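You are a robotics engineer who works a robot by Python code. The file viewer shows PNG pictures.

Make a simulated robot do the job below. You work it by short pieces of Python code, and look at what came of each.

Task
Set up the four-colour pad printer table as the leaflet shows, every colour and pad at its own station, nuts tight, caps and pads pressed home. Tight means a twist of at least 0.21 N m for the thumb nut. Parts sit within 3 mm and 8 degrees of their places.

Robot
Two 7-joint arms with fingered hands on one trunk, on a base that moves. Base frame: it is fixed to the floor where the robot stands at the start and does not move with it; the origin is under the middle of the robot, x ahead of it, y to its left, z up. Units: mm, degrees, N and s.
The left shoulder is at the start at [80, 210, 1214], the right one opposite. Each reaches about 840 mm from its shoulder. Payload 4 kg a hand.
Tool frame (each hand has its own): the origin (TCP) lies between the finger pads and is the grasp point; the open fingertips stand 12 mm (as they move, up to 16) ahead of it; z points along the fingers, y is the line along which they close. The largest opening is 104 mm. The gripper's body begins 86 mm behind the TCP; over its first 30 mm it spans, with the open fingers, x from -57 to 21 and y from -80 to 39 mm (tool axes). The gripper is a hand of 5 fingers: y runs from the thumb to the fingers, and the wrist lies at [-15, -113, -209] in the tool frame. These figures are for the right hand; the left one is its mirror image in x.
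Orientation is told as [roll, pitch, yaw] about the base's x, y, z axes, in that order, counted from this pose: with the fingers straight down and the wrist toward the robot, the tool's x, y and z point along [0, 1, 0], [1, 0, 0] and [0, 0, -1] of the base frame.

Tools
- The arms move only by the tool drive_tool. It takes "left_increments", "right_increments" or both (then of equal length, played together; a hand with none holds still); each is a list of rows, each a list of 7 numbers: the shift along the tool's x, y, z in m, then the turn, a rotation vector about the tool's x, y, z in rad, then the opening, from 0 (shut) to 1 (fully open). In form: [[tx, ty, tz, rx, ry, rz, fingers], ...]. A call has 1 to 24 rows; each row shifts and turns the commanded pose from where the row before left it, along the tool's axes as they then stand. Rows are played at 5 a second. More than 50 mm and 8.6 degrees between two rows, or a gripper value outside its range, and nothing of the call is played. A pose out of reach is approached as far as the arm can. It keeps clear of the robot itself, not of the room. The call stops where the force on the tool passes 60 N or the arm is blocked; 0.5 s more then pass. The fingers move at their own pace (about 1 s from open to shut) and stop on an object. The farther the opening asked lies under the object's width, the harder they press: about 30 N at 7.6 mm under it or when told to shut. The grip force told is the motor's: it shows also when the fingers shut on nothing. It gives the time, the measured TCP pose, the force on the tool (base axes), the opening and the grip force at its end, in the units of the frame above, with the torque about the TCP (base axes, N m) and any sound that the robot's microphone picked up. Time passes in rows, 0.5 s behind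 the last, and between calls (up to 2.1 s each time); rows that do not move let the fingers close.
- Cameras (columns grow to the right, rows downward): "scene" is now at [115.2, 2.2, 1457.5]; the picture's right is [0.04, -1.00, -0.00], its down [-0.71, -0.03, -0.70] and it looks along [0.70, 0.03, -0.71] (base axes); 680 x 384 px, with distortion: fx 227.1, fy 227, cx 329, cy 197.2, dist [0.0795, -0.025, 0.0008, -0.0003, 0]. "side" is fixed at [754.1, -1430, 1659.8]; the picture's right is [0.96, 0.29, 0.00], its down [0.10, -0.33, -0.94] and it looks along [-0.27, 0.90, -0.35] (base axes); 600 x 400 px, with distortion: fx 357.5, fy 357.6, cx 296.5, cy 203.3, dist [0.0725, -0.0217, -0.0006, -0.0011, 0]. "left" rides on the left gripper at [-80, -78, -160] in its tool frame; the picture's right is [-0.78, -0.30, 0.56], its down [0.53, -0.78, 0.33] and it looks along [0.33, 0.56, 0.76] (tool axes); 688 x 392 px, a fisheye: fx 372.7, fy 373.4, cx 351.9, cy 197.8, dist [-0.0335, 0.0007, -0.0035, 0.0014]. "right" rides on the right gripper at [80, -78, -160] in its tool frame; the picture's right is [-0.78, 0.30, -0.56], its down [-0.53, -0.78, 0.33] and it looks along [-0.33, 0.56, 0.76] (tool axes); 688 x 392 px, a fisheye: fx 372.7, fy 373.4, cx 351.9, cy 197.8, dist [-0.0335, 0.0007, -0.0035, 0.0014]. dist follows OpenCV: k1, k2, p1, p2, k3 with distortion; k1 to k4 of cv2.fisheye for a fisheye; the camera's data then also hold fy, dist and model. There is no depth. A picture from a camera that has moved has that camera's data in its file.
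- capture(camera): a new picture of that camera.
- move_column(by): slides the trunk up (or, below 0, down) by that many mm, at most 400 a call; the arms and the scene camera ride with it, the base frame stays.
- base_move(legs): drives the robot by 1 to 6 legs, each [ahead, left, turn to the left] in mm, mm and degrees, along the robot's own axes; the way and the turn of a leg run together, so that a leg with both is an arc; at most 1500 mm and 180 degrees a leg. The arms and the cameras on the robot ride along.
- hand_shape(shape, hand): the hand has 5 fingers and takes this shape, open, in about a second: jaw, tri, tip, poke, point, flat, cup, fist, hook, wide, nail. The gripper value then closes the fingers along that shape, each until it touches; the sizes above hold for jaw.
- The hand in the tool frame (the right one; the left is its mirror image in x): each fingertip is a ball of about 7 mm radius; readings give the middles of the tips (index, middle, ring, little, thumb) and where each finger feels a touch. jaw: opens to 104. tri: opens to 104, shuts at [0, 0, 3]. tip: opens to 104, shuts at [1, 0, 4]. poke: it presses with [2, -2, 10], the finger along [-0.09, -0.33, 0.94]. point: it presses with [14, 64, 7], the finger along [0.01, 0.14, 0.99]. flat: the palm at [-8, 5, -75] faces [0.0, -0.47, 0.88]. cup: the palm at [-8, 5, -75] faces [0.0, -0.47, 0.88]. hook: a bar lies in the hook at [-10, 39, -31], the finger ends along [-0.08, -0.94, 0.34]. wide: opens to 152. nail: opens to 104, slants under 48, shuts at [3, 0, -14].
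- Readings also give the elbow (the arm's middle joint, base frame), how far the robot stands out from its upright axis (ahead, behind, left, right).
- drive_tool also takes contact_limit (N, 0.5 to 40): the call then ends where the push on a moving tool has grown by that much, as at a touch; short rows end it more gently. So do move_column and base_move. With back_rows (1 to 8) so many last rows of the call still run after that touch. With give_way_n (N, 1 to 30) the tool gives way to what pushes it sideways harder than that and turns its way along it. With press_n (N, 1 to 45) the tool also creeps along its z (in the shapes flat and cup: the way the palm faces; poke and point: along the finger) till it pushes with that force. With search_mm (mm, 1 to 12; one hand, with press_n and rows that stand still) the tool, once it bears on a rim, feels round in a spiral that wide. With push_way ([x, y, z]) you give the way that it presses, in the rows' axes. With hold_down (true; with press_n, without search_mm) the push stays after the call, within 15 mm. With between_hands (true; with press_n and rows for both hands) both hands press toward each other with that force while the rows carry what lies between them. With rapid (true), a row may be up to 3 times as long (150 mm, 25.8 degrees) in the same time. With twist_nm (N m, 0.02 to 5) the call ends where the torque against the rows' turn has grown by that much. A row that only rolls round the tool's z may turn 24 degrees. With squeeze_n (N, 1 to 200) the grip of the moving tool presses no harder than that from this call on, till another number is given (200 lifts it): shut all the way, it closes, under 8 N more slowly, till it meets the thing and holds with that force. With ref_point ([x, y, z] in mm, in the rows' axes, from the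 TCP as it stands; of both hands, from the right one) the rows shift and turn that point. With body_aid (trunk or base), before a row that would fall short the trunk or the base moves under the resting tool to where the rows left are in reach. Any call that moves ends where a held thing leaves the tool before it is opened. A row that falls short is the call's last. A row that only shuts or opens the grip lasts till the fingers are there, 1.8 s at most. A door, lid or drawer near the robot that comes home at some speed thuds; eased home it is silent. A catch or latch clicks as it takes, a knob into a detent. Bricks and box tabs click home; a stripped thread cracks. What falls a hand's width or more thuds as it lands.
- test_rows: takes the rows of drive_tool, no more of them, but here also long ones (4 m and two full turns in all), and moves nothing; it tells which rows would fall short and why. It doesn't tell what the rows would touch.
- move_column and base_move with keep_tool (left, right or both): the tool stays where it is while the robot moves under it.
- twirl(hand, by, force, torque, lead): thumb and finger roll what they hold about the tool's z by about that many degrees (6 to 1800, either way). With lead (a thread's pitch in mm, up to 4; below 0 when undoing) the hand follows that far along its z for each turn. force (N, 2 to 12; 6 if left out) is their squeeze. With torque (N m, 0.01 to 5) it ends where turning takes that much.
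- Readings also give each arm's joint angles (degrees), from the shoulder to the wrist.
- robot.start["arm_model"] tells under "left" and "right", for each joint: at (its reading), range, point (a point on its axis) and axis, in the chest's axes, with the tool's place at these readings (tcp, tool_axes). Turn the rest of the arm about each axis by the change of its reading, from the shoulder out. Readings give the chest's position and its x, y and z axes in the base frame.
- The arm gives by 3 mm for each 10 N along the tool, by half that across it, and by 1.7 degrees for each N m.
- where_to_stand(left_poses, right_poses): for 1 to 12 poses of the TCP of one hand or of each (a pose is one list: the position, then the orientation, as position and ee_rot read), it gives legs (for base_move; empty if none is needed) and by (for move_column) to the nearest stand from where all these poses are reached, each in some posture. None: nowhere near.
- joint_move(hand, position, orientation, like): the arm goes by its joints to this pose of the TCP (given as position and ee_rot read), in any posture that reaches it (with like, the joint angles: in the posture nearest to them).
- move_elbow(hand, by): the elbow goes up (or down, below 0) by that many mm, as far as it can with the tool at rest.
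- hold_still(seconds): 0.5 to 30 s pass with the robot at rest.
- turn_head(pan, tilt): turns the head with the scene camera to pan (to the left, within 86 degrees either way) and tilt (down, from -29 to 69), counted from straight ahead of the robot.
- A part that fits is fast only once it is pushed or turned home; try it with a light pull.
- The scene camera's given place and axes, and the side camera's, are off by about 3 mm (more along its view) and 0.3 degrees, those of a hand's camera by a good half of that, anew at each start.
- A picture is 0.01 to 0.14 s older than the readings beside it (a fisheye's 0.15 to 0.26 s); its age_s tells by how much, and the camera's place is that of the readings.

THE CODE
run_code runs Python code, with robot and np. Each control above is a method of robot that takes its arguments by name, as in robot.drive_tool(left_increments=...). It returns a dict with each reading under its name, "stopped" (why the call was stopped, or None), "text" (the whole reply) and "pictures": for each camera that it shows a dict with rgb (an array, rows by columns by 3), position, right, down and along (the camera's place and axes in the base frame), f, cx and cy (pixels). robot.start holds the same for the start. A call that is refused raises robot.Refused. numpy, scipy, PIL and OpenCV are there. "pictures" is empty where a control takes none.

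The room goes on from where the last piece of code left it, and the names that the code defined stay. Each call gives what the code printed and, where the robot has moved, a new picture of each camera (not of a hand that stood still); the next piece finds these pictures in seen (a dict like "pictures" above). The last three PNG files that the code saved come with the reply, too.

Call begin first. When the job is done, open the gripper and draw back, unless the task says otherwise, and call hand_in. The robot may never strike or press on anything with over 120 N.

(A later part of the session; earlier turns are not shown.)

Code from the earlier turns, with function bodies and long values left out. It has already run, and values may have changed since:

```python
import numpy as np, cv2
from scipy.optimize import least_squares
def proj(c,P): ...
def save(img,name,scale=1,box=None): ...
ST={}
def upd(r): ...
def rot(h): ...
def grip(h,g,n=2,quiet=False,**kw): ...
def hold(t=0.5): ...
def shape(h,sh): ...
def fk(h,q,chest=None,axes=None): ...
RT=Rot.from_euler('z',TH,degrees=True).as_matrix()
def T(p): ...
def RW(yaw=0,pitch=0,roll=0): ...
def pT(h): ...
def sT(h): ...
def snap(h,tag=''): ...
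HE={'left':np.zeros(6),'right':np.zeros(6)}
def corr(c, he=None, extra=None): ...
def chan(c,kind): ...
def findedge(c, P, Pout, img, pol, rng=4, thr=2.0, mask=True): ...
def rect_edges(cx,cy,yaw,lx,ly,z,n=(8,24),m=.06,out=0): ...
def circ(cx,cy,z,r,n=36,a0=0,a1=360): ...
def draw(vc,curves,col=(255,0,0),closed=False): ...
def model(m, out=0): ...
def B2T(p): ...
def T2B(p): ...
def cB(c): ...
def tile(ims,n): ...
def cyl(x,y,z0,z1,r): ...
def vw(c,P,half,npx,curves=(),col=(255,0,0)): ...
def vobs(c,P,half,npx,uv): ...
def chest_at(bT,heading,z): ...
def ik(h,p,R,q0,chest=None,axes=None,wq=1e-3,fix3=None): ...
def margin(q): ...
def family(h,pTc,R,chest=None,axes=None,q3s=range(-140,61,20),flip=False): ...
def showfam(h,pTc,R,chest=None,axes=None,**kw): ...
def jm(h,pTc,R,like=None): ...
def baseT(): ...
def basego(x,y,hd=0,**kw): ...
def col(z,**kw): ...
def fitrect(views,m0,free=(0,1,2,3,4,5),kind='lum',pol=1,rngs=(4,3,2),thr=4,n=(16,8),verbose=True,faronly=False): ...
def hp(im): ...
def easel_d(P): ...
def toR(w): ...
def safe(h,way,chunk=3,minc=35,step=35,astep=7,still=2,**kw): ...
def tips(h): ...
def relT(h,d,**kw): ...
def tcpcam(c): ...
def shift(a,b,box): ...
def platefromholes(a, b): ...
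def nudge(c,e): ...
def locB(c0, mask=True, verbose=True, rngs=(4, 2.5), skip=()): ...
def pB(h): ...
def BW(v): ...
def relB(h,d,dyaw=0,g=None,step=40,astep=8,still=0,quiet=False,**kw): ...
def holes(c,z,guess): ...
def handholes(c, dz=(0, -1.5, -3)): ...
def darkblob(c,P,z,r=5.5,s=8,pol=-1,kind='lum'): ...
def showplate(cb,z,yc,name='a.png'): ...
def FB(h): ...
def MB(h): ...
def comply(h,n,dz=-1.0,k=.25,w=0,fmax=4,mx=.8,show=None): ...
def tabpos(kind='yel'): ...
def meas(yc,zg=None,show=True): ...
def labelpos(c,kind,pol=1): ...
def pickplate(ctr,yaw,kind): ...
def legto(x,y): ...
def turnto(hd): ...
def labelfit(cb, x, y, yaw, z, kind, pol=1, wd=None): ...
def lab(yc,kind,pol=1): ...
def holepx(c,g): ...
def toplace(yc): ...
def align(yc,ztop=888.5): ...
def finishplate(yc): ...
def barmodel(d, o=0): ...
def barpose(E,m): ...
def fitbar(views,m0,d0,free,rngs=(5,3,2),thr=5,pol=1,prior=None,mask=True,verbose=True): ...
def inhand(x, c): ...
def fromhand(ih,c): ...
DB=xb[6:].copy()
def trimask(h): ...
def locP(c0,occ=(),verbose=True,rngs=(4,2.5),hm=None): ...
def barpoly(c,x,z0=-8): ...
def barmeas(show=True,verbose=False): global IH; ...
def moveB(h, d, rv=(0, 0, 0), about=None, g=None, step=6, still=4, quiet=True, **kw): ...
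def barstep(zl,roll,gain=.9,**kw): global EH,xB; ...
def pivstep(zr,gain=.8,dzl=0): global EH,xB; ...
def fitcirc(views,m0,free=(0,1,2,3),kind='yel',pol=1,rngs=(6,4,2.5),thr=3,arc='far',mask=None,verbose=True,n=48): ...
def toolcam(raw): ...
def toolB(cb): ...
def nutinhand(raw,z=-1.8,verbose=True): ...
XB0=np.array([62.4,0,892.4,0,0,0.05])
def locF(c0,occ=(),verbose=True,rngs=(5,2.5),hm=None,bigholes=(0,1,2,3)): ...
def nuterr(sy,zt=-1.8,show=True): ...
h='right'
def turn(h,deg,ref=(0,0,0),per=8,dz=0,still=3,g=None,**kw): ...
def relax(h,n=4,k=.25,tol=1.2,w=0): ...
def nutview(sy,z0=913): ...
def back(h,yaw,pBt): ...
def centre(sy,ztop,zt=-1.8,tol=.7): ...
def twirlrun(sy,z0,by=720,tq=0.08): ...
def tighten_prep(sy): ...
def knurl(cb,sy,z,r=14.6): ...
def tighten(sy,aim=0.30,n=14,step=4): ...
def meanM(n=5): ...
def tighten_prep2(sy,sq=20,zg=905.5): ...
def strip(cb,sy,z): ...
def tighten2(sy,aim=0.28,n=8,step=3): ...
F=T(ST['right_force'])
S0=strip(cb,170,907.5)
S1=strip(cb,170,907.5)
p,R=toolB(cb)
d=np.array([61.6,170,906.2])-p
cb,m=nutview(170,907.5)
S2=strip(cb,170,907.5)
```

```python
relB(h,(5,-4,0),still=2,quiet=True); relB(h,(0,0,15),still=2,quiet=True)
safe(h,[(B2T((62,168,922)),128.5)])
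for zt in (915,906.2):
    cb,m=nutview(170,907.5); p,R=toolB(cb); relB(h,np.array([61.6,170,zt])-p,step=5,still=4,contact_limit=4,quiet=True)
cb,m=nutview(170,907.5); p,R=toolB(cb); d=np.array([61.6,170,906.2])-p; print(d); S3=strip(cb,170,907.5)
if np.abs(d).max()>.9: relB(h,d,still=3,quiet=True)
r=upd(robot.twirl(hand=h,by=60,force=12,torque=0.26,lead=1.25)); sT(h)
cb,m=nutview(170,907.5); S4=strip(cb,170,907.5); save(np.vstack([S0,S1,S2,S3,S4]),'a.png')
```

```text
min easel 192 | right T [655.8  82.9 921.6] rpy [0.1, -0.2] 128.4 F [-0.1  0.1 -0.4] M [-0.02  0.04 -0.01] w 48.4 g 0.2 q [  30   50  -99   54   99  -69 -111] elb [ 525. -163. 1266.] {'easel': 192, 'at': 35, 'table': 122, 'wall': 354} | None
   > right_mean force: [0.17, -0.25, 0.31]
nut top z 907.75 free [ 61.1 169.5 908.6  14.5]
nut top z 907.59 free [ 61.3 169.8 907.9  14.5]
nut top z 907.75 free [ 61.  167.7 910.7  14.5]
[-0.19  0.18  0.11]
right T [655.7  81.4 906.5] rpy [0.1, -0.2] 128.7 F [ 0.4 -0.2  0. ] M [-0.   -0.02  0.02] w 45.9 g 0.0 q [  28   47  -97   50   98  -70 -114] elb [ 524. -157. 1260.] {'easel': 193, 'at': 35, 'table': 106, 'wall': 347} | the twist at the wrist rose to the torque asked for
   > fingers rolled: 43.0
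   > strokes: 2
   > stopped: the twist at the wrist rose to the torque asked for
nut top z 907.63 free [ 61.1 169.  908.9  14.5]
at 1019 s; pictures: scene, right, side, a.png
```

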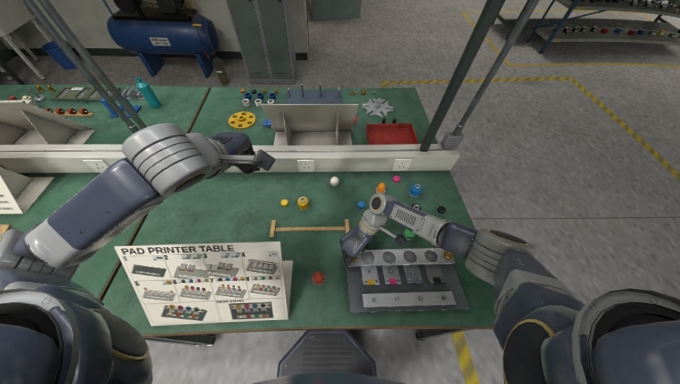

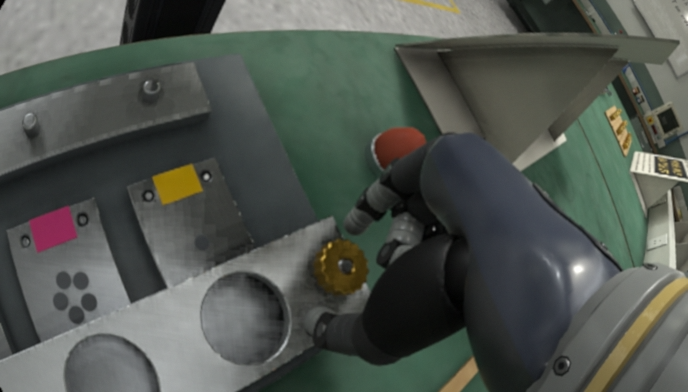

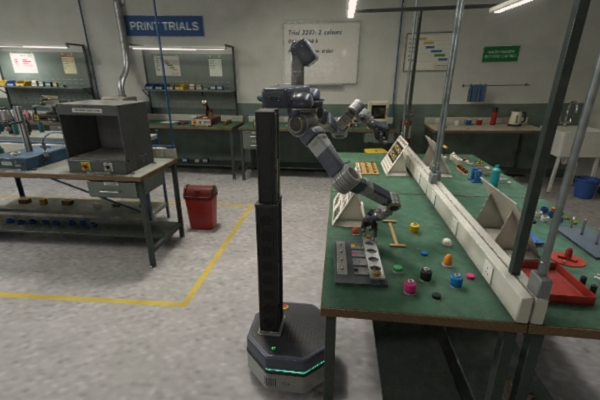

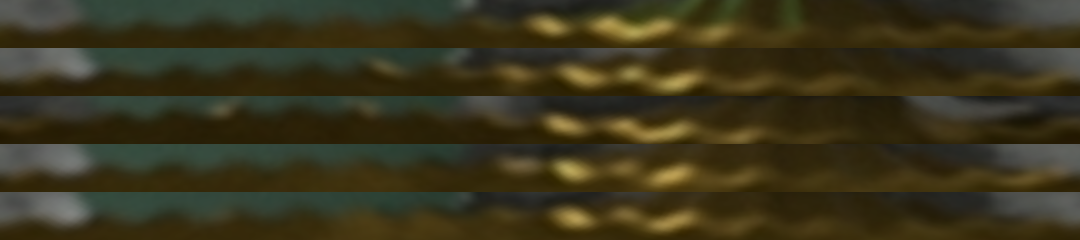

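```python
relB(h,(0,0,50),still=1,quiet=True)
showfam(h,B2T((62,-170,906)),RW(115),q3s=(-120,-100,-80))
safe(h,[(B2T((62,0,956)),120),(B2T((62,-171,950)),115),(B2T((62,-171,925)),115)])
cb,m=nutview(-170,907)
```

```text
min easel 295 | right T [ 667.8 -253.6  925.5] rpy [0.0, 0.0] 115.2 F [-0.3  0.1  0. ] M [-0.01  0.03 -0.01] w 46.8 g 0.1 q [  39   57  -89    2  104  -91 -158] elb [ 516. -210. 1299.] {'easel': 474, 'at': 4, 'table': 126, 'wall': 364} | None
   > right_mean force: [0.0, 0.1, -0.28]
nut top z 906.44 free [  61.8 -169.9  906.5   14.5]
at 1025 s; pictures: scene, right, side
```

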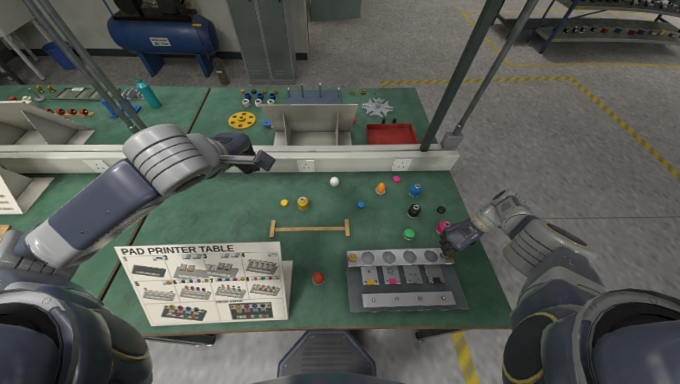

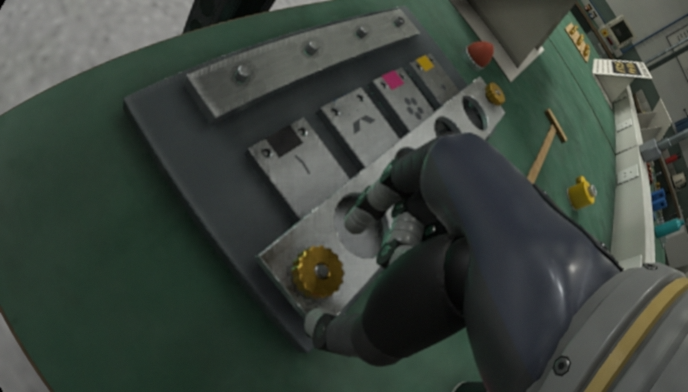

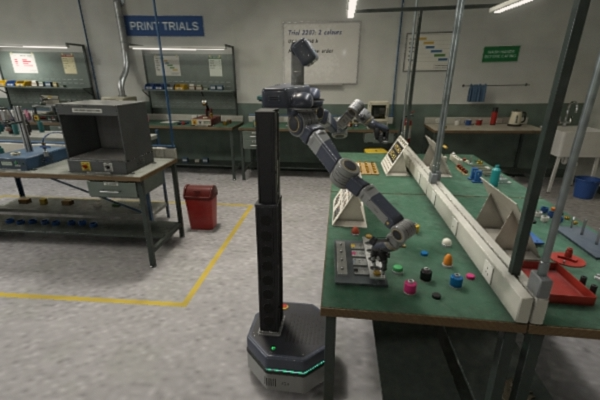

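```python
safe(h,[(B2T((62,-165,990)),115),(B2T((62,10,1010)),115)])
legto(260,0); sT(h)
safe(h,[(B2T((62,-171,990)),120),(B2T((62,-171,925)),120)])
for zt in (915,905.8):
    cb,m=nutview(-170,907); p,R=toolB(cb); relB(h,np.array([61.9,-170,zt])-p,step=5,still=4,contact_limit=4,quiet=True)
cb,m=nutview(-170,907); p,R=toolB(cb); d=np.array([61.9,-170,905.8])-p; print(d); R3=strip(cb,-170,907.2); sT(h)
```

```text
min easel 354 | right T [ 659.9  -76.2 1009.2] rpy [0.0, 0.1] 115.1 F [ 0.2  0.5 -0.1] M [0.   0.01 0.02] w 46.8 g 0.0 q [  60   59  -99   69  100  -81 -109] elb [ 447. -263. 1309.] {'easel': 354, 'at': 35, 'table': 209, 'wall': 407} | None
   > right_mean force: [0.11, 0.3, 0.1]
[259.8    2.02  -0.7 ] None
right T [ 664.7 -254.3 1008.4] rpy [0.0, 0.0] 115.1 F [ 0.6  0.7 -0.2] M [ 0.04 -0.01  0.  ] w 46.8 g 0.1 q [  60   59  -99   68  100  -81 -109] elb [ 449. -446. 1306.] {'easel': 535, 'at': 35, 'table': 208, 'wall': 403} | None
min easel 534 | right T [ 661.3 -257.2  925.5] rpy [-0.1, -0.2] 119.8 F [-0.5 -0.1 -0.5] M [ 0.    0.   -0.01] w 46.8 g 0.0 q [  51   52 -100   51   98  -78 -124] elb [ 471. -407. 1277.] {'easel': 534, 'at': 35, 'table': 124, 'wall': 360} | None
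   > right_mean force: [0.33, 0.16, -0.44]
nut top z 906.34 free [  62.2 -168.9  904.8   14.5]
nut top z 906.22 free [  61.9 -169.9  906.1   14.5]
nut top z 906.45 free [  61.1 -172.2  909.4   14.5]
[-1.5  -0.09  0.02]
right T [ 666.9 -255.5  907.2] rpy [-0.1, -0.1] 119.8 F [-0.5 -0.  -0.1] M [-0.03 -0.    0.01] w 46.8 g 0.0 q [  48   50  -98   45   99  -77 -127] elb [ 479. -398. 1269.] {'easel': 533, 'at': 35, 'table': 106, 'wall': 348} | None
   > right_mean force: [0.14, 0.22, 0.53]
at 1035 s; pictures: scene, right, left, side
```

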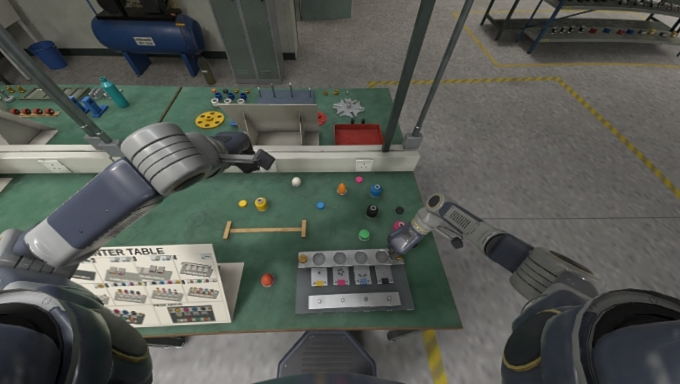

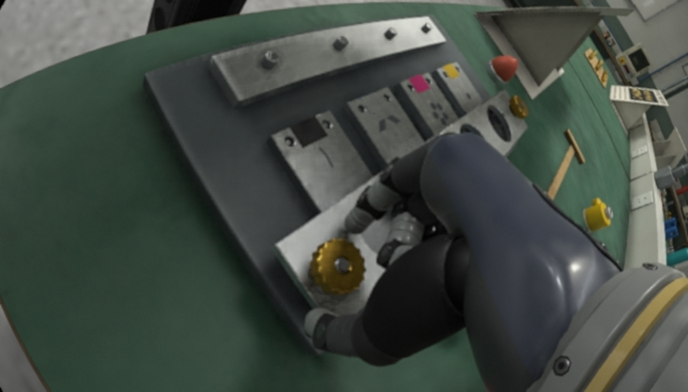

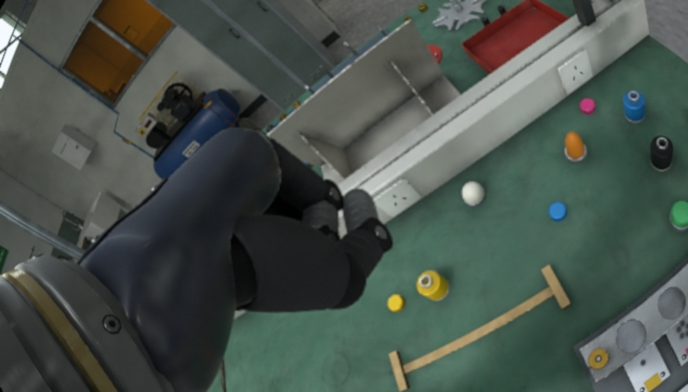

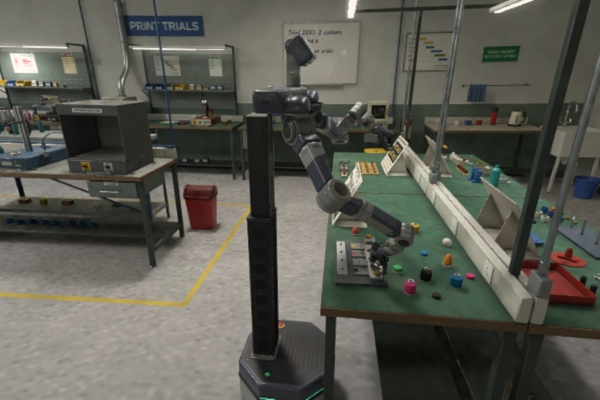

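```python
relB(h,d,still=3,quiet=True)
cb,m=nutview(-170,907); p,R=toolB(cb); d=np.array([61.9,-170,905.8])-p; print(d); R3=strip(cb,-170,907.2)
if np.abs(d).max()>1.0: relB(h,d*.8,still=3,quiet=True)
r=upd(robot.twirl(hand=h,by=60,force=12,torque=0.27,lead=1.25)); sT(h)
cb,m=nutview(-170,907); R4=strip(cb,-170,907.2); save(np.vstack([R3,R4]),'a.png')
```

```text
nut top z 906.4 free [  61.3 -171.1  908.1   14.5]
[-0.58 -0.03 -0.35]
right T [ 669.5 -255.6  907.9] rpy [-0.4, 0.0] 120.1 F [-0.1  0.  -0.1] M [0.03 0.   0.01] w 46.5 g 0.1 q [  48   49  -96   45   96  -78 -127] elb [ 474. -393. 1259.] {'easel': 533, 'at': 35, 'table': 108, 'wall': 348} | the twist at the wrist rose to the torque asked for
   > fingers rolled: 48.0
   > strokes: 3
   > stopped: the twist at the wrist rose to the torque asked for
nut top z 908.39 free [  62.5 -167.2  904.9   14.5]
at 1057 s; pictures: scene, side, a.png
```

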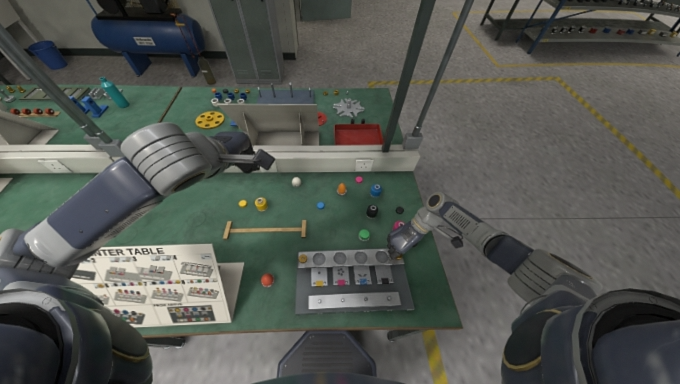

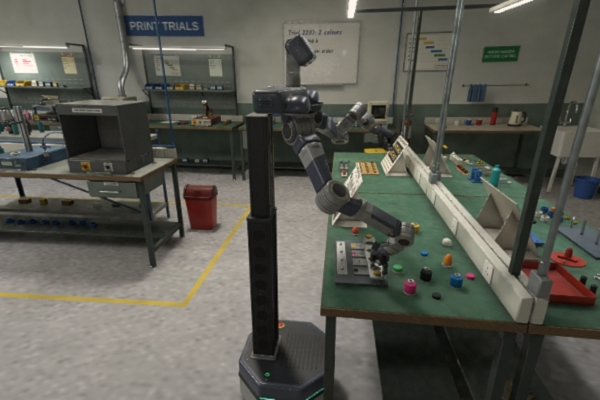

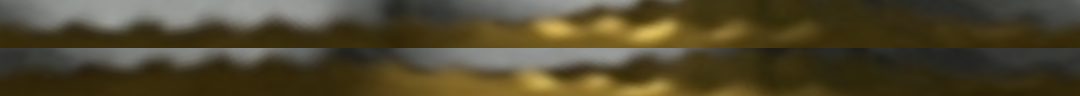

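```python
hold(0.6); sT(h)
cb,m=nutview(-170,907); R5=strip(cb,-170,907.2); save(np.vstack([R3,R5]),'a.png'); save(vw(cb,(62,-170,905),50,600,[circ(*m)]+barpose(barmodel(DB),XB0)),'b.png')
```

```text
right T [ 669.3 -255.9  907.9] rpy [-0.4, 0.0] 120.0 F [0.3 0.1 0. ] M [-0.02  0.    0.01] w 46.5 g 0.1 q [  48   49  -96   45   96  -78 -127] elb [ 474. -393. 1259.] {'easel': 533, 'at': 35, 'table': 108, 'wall': 348} | None
   > right_mean force: [0.17, 0.06, 0.01]
nut top z 906.23 free [  61.4 -171.3  908.1   14.5]
at 1057 s; pictures: scene, side, a.png, b.png
```

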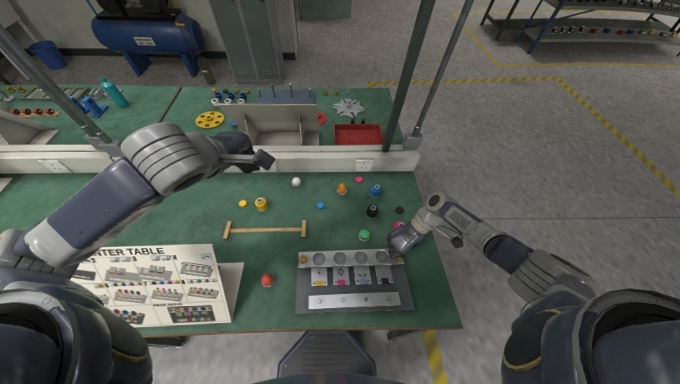

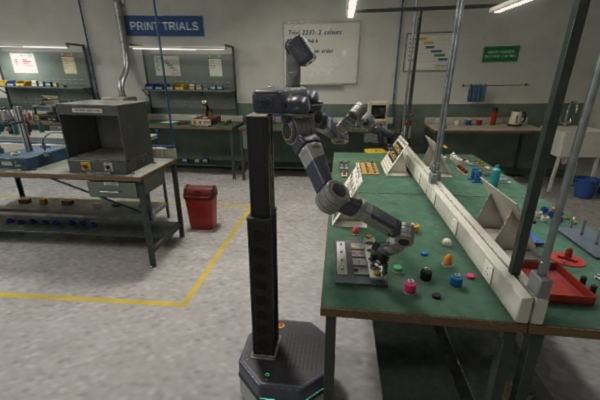

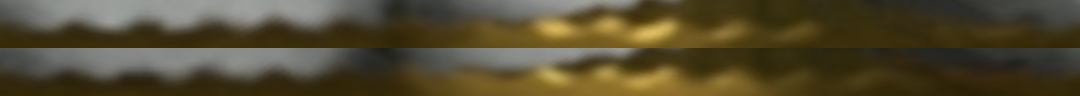

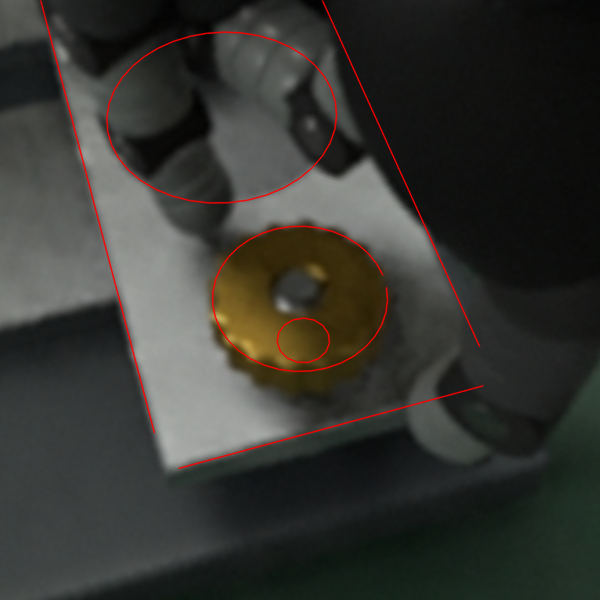

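```python
relB(h,(0,0,110),still=1,quiet=True); shape(h,'tri'); grip(h,0.66,n=3,quiet=True); sT(h); tips(h)
def best(P,yaw,b,z,hd=0,q3s=(-130,-110,-90,-70)):
    ch,ax=chest_at(b,hd,z); F=[q for q in family(h,P,RW(yaw),ch,ax,q3s=q3s) if q[5]<0]
    if not F: return None
    q=max(F,key=lambda q:min(margin(q),-q[5],q[3])); return np.round(q).astype(int).tolist(),round(margin(q)),int(T(fk(h,q,ch,ax)[2][3])[2])
for b,z in (((260,0),1400),((320,0),1400),((380,0),1400)):
    print('base',b,z)
    for nm,P in (('mag',(787,-288,890)),('blk',(868,-188,890)),('cy',(980,-215,890)),('h-114',B2T((62,-114,918))),('h38',B2T((62,38,918)))):
        print('  ',nm,[best(P,yw,b,z) for yw in (-20,0)])
```

```text
right T [ 667.6 -255.  1013.4] rpy [-0.4, 0.0] 120.0 F [-0.3  0.4  0.2] M [0.   0.   0.01] w 70.6 g 0.0 q [  58   58  -96   67   97  -85 -112] elb [ 458. -438. 1300.] {'easel': 532, 'at': 35, 'table': 213, 'wall': 400} | None
   > right_mean force: [0.03, -0.14, -0.25]
[[7.1, 40.3, 4.0], [-9.0, 42.1, 5.0], [-24.9, -6.7, -55.1], [-35.7, -8.0, -61.6], [-0.1, -41.9, 3.3]]
base (260, 0) 1400
   mag [([59, 22, -70, 74, 0, -51, 36], 48, 1119), ([63, 23, -70, 73, 21, -45, 2], 44, 1122)]
   blk [([25, 40, -70, 54, 5, -52, 63], 52, 1165), ([32, 39, -70, 55, 18, -41, 32], 53, 1163)]
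   cy [None, None]
   h-114 [([65, 50, -130, 102, -1, -69, 96], 17, 1217), ([80, 47, -130, 102, 1, -51, 65], 17, 1205)]
   h38 [([28, -1, -70, 91, -34, -74, 66], 41, 1100), ([21, 62, -130, 96, 12, -69, 114], 17, 1272)]
base (320, 0) 1400
   mag [([81, 35, -110, 86, 2, -51, 58], 26, 1158), ([85, 4, -70, 84, 16, -50, -20], 22, 1100)]
   blk [([37, 27, -70, 70, -6, -57, 58], 58, 1129), ([45, 26, -70, 71, 9, -47, 27], 62, 1127)]
   cy [([18, 49, -70, 36, 16, -43, 59], 34, 1199), ([23, 49, -70, 37, 34, -33, 25], 35, 1197)]
   h-114 [None, None]
   h38 [([10, 59, -130, 98, 21, -88, 138], 17, 1256), ([50, 34, -130, 103, -11, -76, 88], 17, 1160)]
base (380, 0) 1400
   mag [([87, 47, -130, 95, -2, -51, 78], 17, 1206), ([90, 52, -130, 94, 10, -34, 53], 17, 1224)]
   blk [([53, 9, -70, 82, -17, -57, 45], 54, 1102), ([62, 7, -70, 83, 1, -49, 9], 45, 1101)]
   cy [([31, 38, -70, 57, 5, -51, 58], 55, 1159), ([37, 37, -70, 58, 20, -41, 27], 56, 1158)]
   h-114 [None, None]
   h38 [([29, 36, -130, 103, -4, -99, 122], 16, 1164), None]
at 1061 s; pictures: scene, right, side
```

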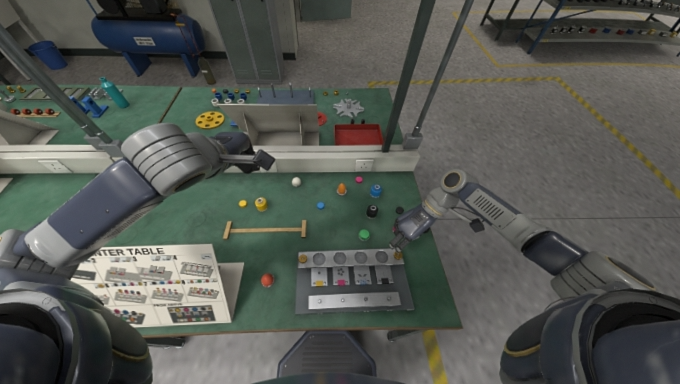

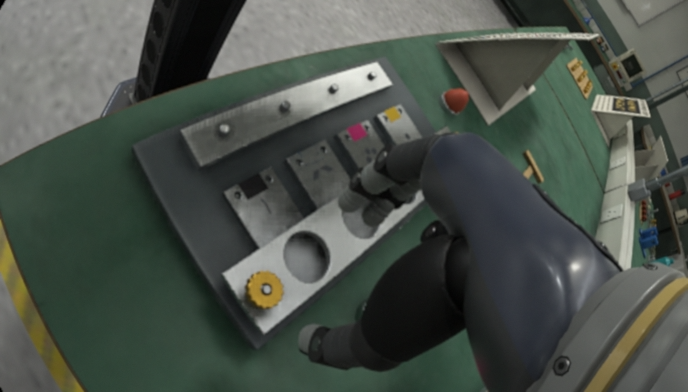

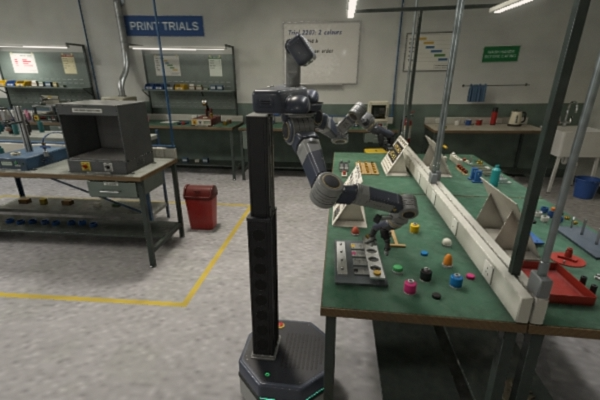

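```python
for b,z in (((200,0),1400),((200,0),1340),((200,100),1400)):
    print('base',b,z)
    for nm,P in (('mag',(787,-288,890)),('blk',(868,-188,890)),('h-114',B2T((62,-114,918))),('h38',B2T((62,38,918))),('h114',B2T((62,114,918))),('h-114up',B2T((62,-114,1000)))):
        print('  ',nm,[best(P,yw,b,z) for yw in (-20,0)])
fam=family(h,(780,-230,1030),RW(0),q3s=(-70,)); like=[q for q in fam if q[5]<0][0]; print(like)
jm(h,(780,-230,1030),0,like)
```

```text
base (200, 0) 1400
   mag [([44, 36, -70, 60, 8, -47, 46], 58, 1153), ([48, 37, -70, 58, 29, -39, 11], 56, 1156)]
   blk [([12, 51, -70, 32, 17, -43, 62], 30, 1206), ([18, 50, -70, 34, 33, -33, 29], 32, 1203)]
   h-114 [([66, -4, -70, 92, -20, -58, 29], 41, 1101), ([77, -6, -70, 93, -1, -54, -9], 30, 1103)]
   h38 [([19, 18, -70, 82, -18, -77, 74], 38, 1113), ([32, 11, -70, 87, -15, -62, 44], 53, 1104)]
   h114 [([-2, 59, -110, 72, 27, -78, 118], 37, 1251), ([9, 24, -70, 78, -11, -69, 65], 46, 1123)]
   h-114up [([58, 7, -70, 105, -13, -76, 33], 39, 1101), ([68, 5, -70, 106, 3, -70, 4], 39, 1100)]
base (200, 0) 1340
   mag [([47, 38, -70, 71, 11, -58, 43], 57, 1100), ([52, 39, -70, 69, 29, -50, 13], 55, 1104)]
   blk [([19, 53, -70, 46, 18, -54, 59], 44, 1153), ([24, 52, -70, 48, 31, -44, 30], 46, 1150)]
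   h-114 [([60, 3, -70, 102, -16, -71, 31], 44, 1040), ([70, 1, -70, 102, 1, -66, 0], 37, 1040)]
   h38 [([19, 61, -110, 92, 23, -84, 110], 31, 1203), ([30, 15, -70, 96, -10, -74, 43], 41, 1049)]
   h114 [([0, 67, -110, 81, 34, -84, 118], 31, 1232), ([10, 64, -110, 88, 25, -73, 99], 37, 1216)]
   h-114up [([52, 73, -110, 112, 29, -78, 93], 35, 1260), ([61, 72, -110, 112, 31, -62, 68], 35, 1256)]
base (200, 100) 1400
   mag [([52, 41, -70, 52, 22, -40, 29], 50, 1169), ([54, 43, -70, 48, 50, -35, -11], 46, 1178)]
   blk [([24, 51, -70, 32, 24, -37, 47], 30, 1206), ([28, 52, -70, 29, 50, -29, 5], 27, 1209)]
   h-114 [([84, 38, -110, 91, 6, -54, 56], 23, 1169), ([87, 5, -70, 89, 17, -56, -20], 20, 1100)]
   h38 [([52, 0, -70, 91, -24, -63, 44], 52, 1100), ([67, -7, -70, 93, -9, -54, 4], 40, 1103)]
   h114 [([27, 13, -70, 85, -21, -74, 68], 41, 1107), ([40, 5, -70, 89, -15, -60, 35], 55, 1101)]
   h-114up [([77, 9, -70, 104, 0, -71, 15], 30, 1103), ([82, 13, -70, 102, 19, -70, -9], 25, 1106)]
[ 58.57  23.13 -70.    90.09  13.61 -61.71  13.74]
right T [ 781.  -229.3 1030.1] rpy [0.1, 0.3] -0.1 F [-0.4  0.1 -0.3] M [-0.01  0.02  0.  ] w 70.5 g 0.1 q [ 57  21 -66  91  13 -63  12] elb [ 378. -302. 1176.] {'easel': 428, 'at': 36, 'table': 223, 'wall': 342} | None
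at 1064 s; pictures: scene, right, side
```

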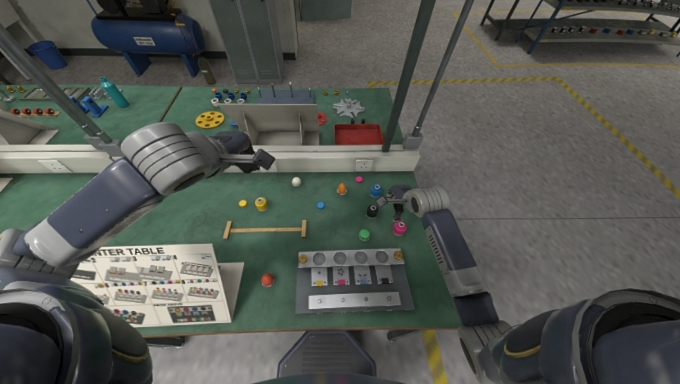

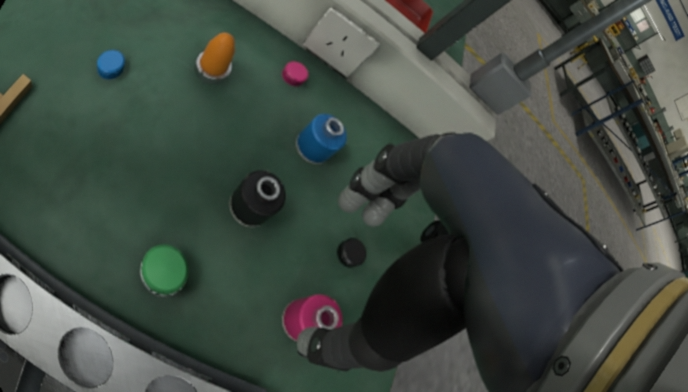

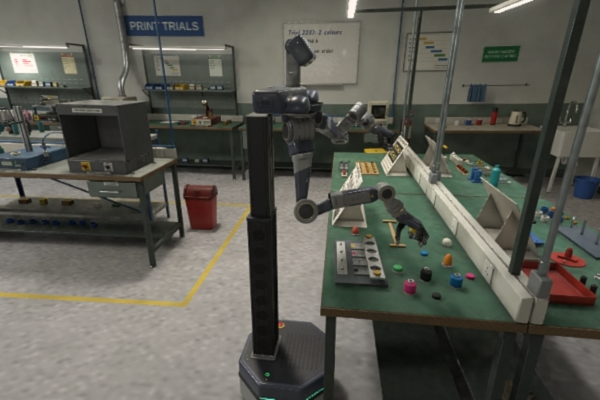

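```python
col(1420)
CV=[corr(snap(h))]
for P in ((830,-380,970),(740,-380,945),(690,-330,945)):
    safe(h,[(P,0)]); CV.append(corr(snap(h)))
save(tile([vw(v,(787,-288,880),50,480) for v in CV],2),'a.png')
save(tile([vw(v,(868,-188,880),50,480) for v in CV],2),'b.png')
```

```text
chest [261.2, 48.2, 1421.7] None
min easel 520 | right T [ 830.6 -383.1  970.4] rpy [-0.1, 0.1] 0.0 F [-0.2 -0.3 -0.1] M [-0.02  0.01 -0.01] w 70.5 g 0.0 q [ 58  38 -59  66  38 -51 -10] elb [ 417. -369. 1179.] {'easel': 583, 'at': 36, 'table': 171, 'wall': 273} | None
   > right_mean force: [-0.11, -0.06, 0.09]
min easel 569 | right T [ 740.1 -380.9  942.6] rpy [-0.1, 0.1] 0.0 F [0.3 0.  0.3] M [-0.01  0.    0.01] w 70.5 g 0.1 q [ 81  21 -66  80  32 -54 -22] elb [ 336. -313. 1141.] {'easel': 569, 'at': 36, 'table': 142, 'wall': 351} | None
   > right_mean force: [-0.52, 0.26, 0.18]
min easel 488 | right T [ 690.1 -331.1  947. ] rpy [-0.1, 0.0] 0.0 F [-0.4 -0.6 -0.3] M [0.   0.02 0.03] w 70.5 g 0.0 q [ 99  -4 -66  94  19 -62 -38] elb [ 327. -182. 1122.] {'easel': 488, 'at': 8, 'table': 146, 'wall': 401} | None
   > right_mean force: [-0.5, 0.34, -0.16]
at 1070 s; pictures: scene, right, left, side, a.png, b.png
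```

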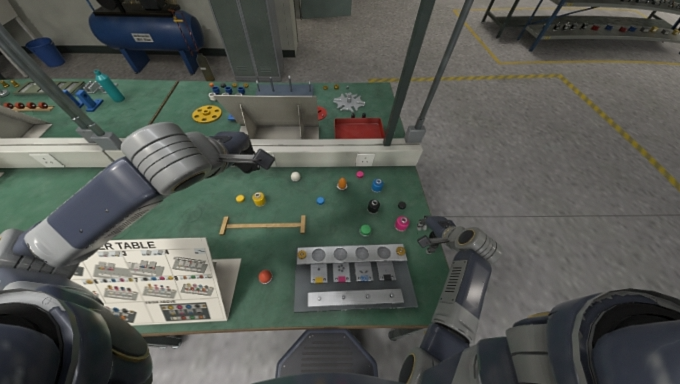

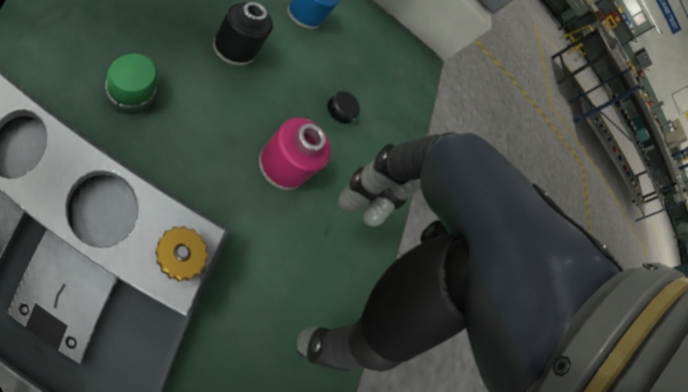

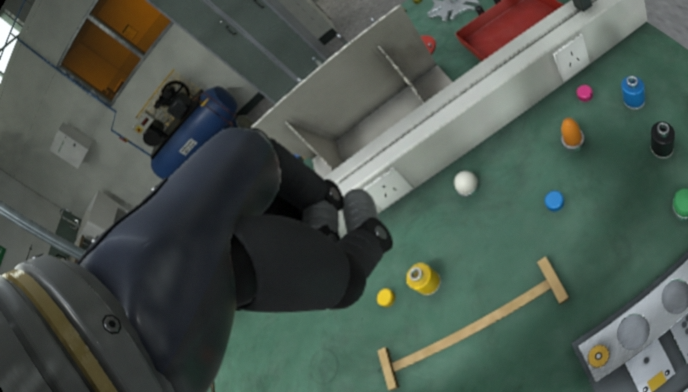

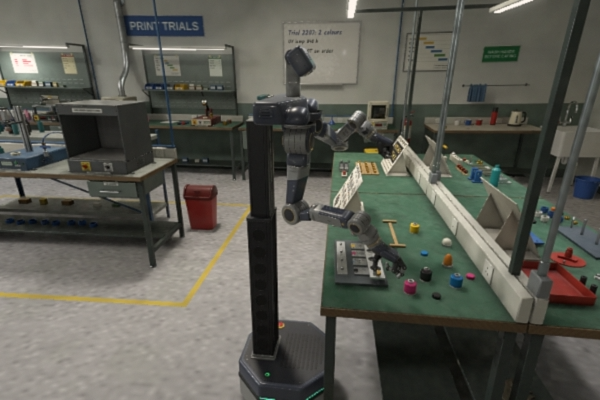

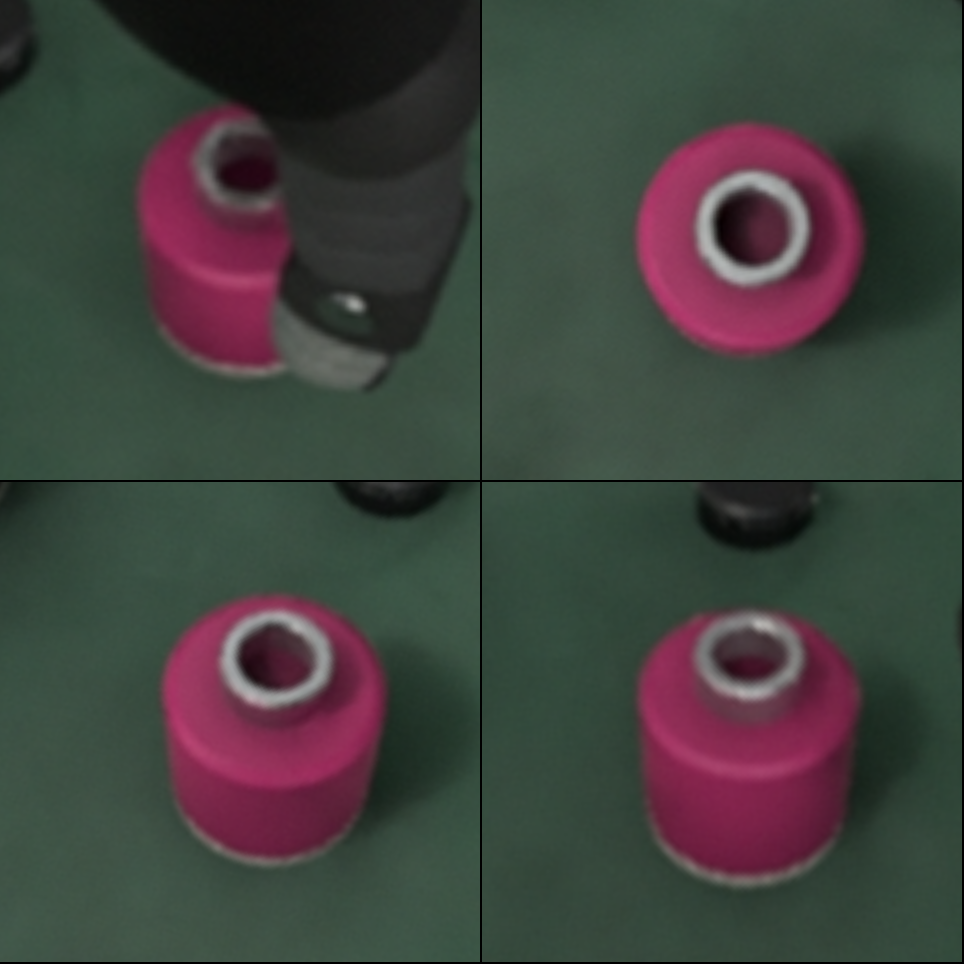

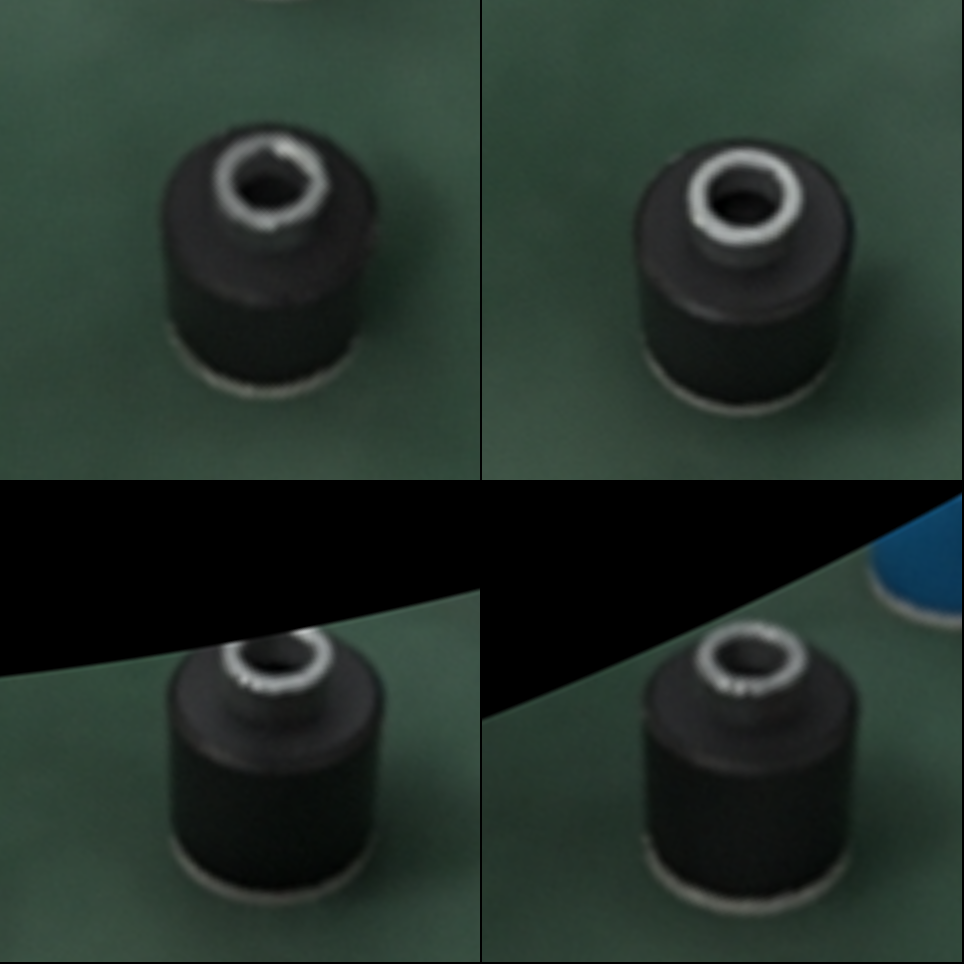

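```python
n1=fitcirc(CV[1:],(787,-290,905,10.5),kind='gr',pol=1,arc='all',rngs=(6,4,2.5),thr=3)
n1b=fitcirc(CV[1:],n1,kind='lum',pol=1,arc='all',rngs=(2.5,2),thr=3)
b1=fitcirc(CV[1:],(n1[0],n1[1],893,22),kind='red',pol=1,arc='far',rngs=(6,4,2.5))
f1=fitcirc(CV[2:],(b1[0],b1[1],852.5,22),free=(2,),kind='red',pol=1,arc='near',rngs=(5,3))
n2=fitcirc(CV[:2],(868,-190,n1[2],10.5),free=(0,1,2,3),kind='lum',pol=1,arc='all',rngs=(6,4,2.5))
save(tile([vw(v,(787,-288,880),40,480,[circ(*n1b),circ(*b1),circ(*f1),circ(b1[0],b1[1],850,22)],(0,255,255)) for v in CV],2),'a.png')
```

```text
[ 789.52 -293.62  897.65   11.41] n 115 med 0.41
[ 789.56 -293.59  897.24   10.95] n 108 med 0.36
[ 789.41 -293.38  886.62   22.92] n 82 med 0.37
[ 789.41 -293.38  849.86   22.  ] n 45 med 1.27
[ 868.05 -193.74  901.42   10.88] n 96 med 0.61
at 1070 s; pictures: a.png
```

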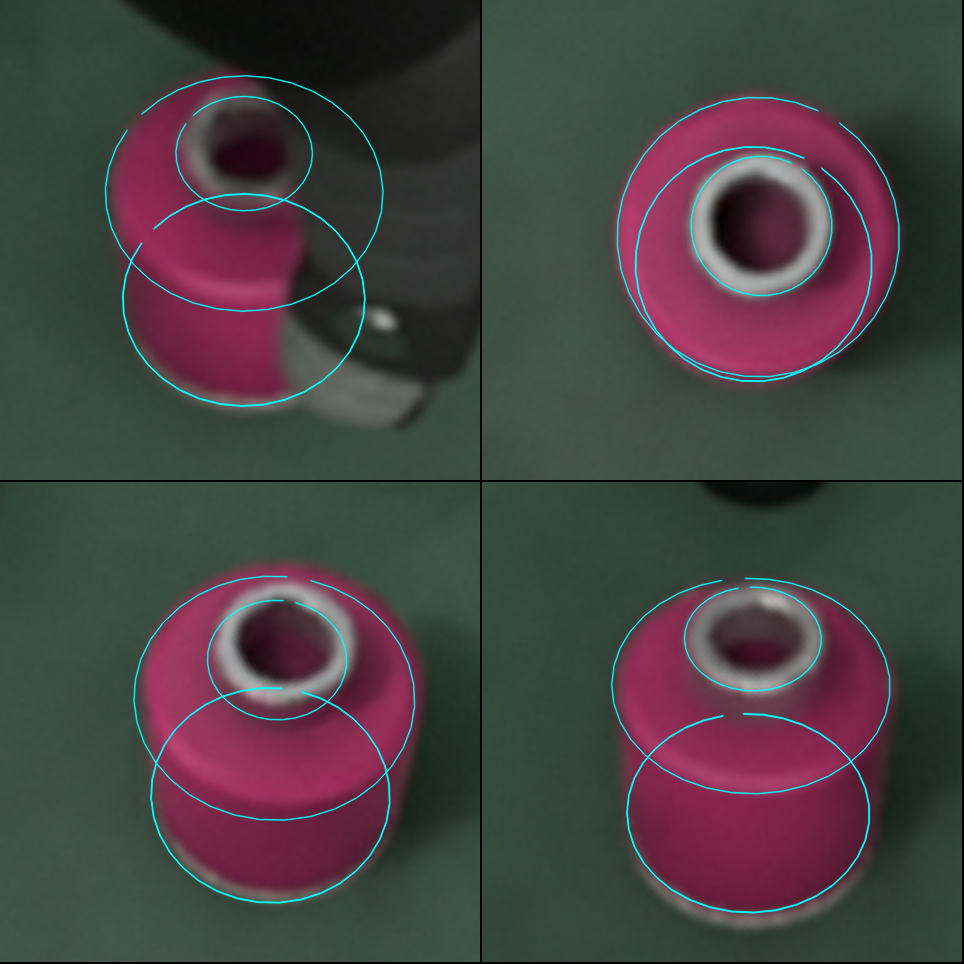

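```python
def axfit(views,xy0,rings,g0,freeg=(),rngs=(6,4,2.5),verbose=True,n=48,masks=None,extra=None):
    # rings(g) -> list of (z,r,kind,pol,arc,thr); each view has its own x,y
    g=np.array(g0,float); freeg=list(freeg); XY=np.array([xy0]*len(views) if np.ndim(xy0)==1 else xy0,float)
    for rng in rngs:
        O=[]
        for i,c in enumerate(views):
            mk=masks[i] if masks is not None else (trimask(c['hand']) if c.get('hand') in HE else False)
            for j,(z,r,kind,pol,arc,thr) in enumerate(rings(g)):
                E=circ(*XY[i],z,r,n,0,359.9); Eo=circ(*XY[i],z,r+1,n,0,359.9)
                uv,nn,ok=findedge(c,E,Eo,chan(c,kind),pol,rng,thr,mk)
                d=E-c['position']; d[:,2]=0; d/=np.linalg.norm(d,axis=1)[:,None]; cs=((Eo-E)*d).sum(1)
                if arc=='far': ok&=cs>-.1
                elif arc=='near': ok&=cs<-.3
                elif arc=='side': ok&=(cs>-.1)&(cs<.75)
                O.append((i,j,uv,nn,ok))
        def res(v):
            gg=g.copy(); gg[freeg]=v[:len(freeg)]; xy=v[len(freeg):].reshape(-1,2); R=rings(gg)
            return np.concatenate([((proj(views[i],circ(*xy[i],R[j][0],R[j][1],n,0,359.9))-uv)*nn).sum(1)[ok] for i,j,uv,nn,ok in O])
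        S=least_squares(res,np.r_[g[freeg],XY.ravel()],loss='soft_l1',f_scale=.4); g[freeg]=S.x[:len(freeg)]; XY=S.x[len(freeg):].reshape(-1,2)
    if verbose: print('g',np.round(g,1),'xy',np.round(XY,1).tolist(),'n',[int(o[4].sum()) for o in O],'med',round(np.median(np.abs(S.fun)),2))
    return g,XY
def cuprings(g,kind='red',pol=1):
    z0,hn,rn,hb,rb,rf=g
    return [(z0+hn,rn,'lum',1,'all',4),(z0+hb,rb,kind,pol,'side',3),(z0,rf,'lum',1,'near',3)]
gC,XY=axfit(CV[1:],[(789.5,-293.5),(791.5,-296),(790.5,-294)],cuprings,(850,49,10.8,38,22.5,22),freeg=(1,2,3,4,5))
save(tile([vw(v,(790,-294,880),40,480,[circ(*xy,r[0],r[1]) for r in cuprings(gC)],(0,255,255)) for v,xy in zip(CV[1:],XY)],3),'a.png')
```

```text
g [850.   51.   10.7  38.7  22.6  22.5] xy [[789.1, -293.4], [790.3, -294.7], [786.4, -293.3]] n [48, 18, 7, 48, 16, 17, 48, 15, 17] med 0.22
at 1070 s; pictures: a.png
```

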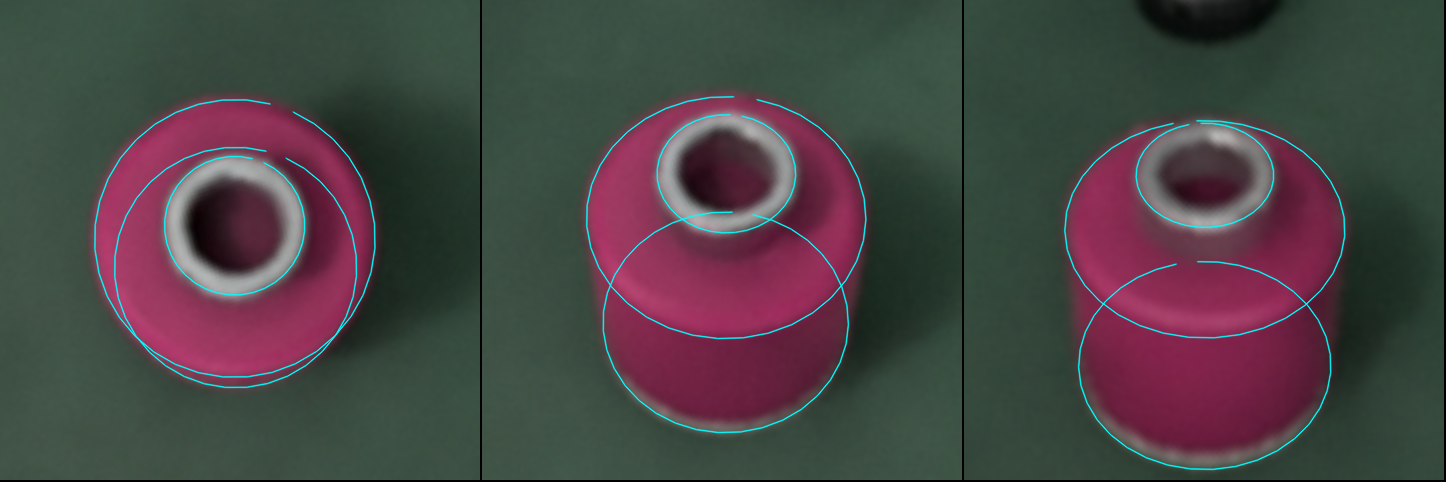

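```python
KIND={'mag':('red',1),'blk':('gr',-1),'cy':('blue',1),'yel':('yel',1)}
def cupxy(nm,xy,rngs=(6,4,2.5),show=True,v=None):
    v=v or corr(snap(h)); rg=lambda g:cuprings(g,*KIND[nm])
    g,XY=axfit([v],xy,rg,gC,rngs=rngs); xy=XY[0]
    if show: save(vw(v,(*xy,880),55,600,[circ(*xy,r[0],r[1]) for r in rg(gC)],(0,255,255)),'a.png')
    return xy
def over(xy,zt,off=(-.5,0,0),**kw):
    d=np.array([xy[0],xy[1],zt])-(pT(h)+RT.T@rot(h)@np.array(off)); relT(h,d,still=4,**kw); return d
safe(h,[((789,-293.5,950),0),((789,-293.5,928),0)],still=4)
xy=cupxy('mag',(789,-293.5))
```

```text
min easel 483 | right T [ 789.8 -289.5  927.3] rpy [-0.1, 0.1] 0.0 F [-0.2 -0.3 -0.8] M [0. 0. 0.] w 70.5 g 0.1 q [ 60  21 -63  76  20 -50  -1] elb [ 371. -307. 1136.] {'easel': 483, 'at': 36, 'table': 128, 'wall': 302} | None
   > right_mean force: [0.01, 0.08, 0.07]
g [850.   51.   10.7  38.7  22.6  22.5] xy [[790.9, -294.5]] n [48, 7, 16] med 0.42
at 1074 s; pictures: scene, right, side, a.png
```

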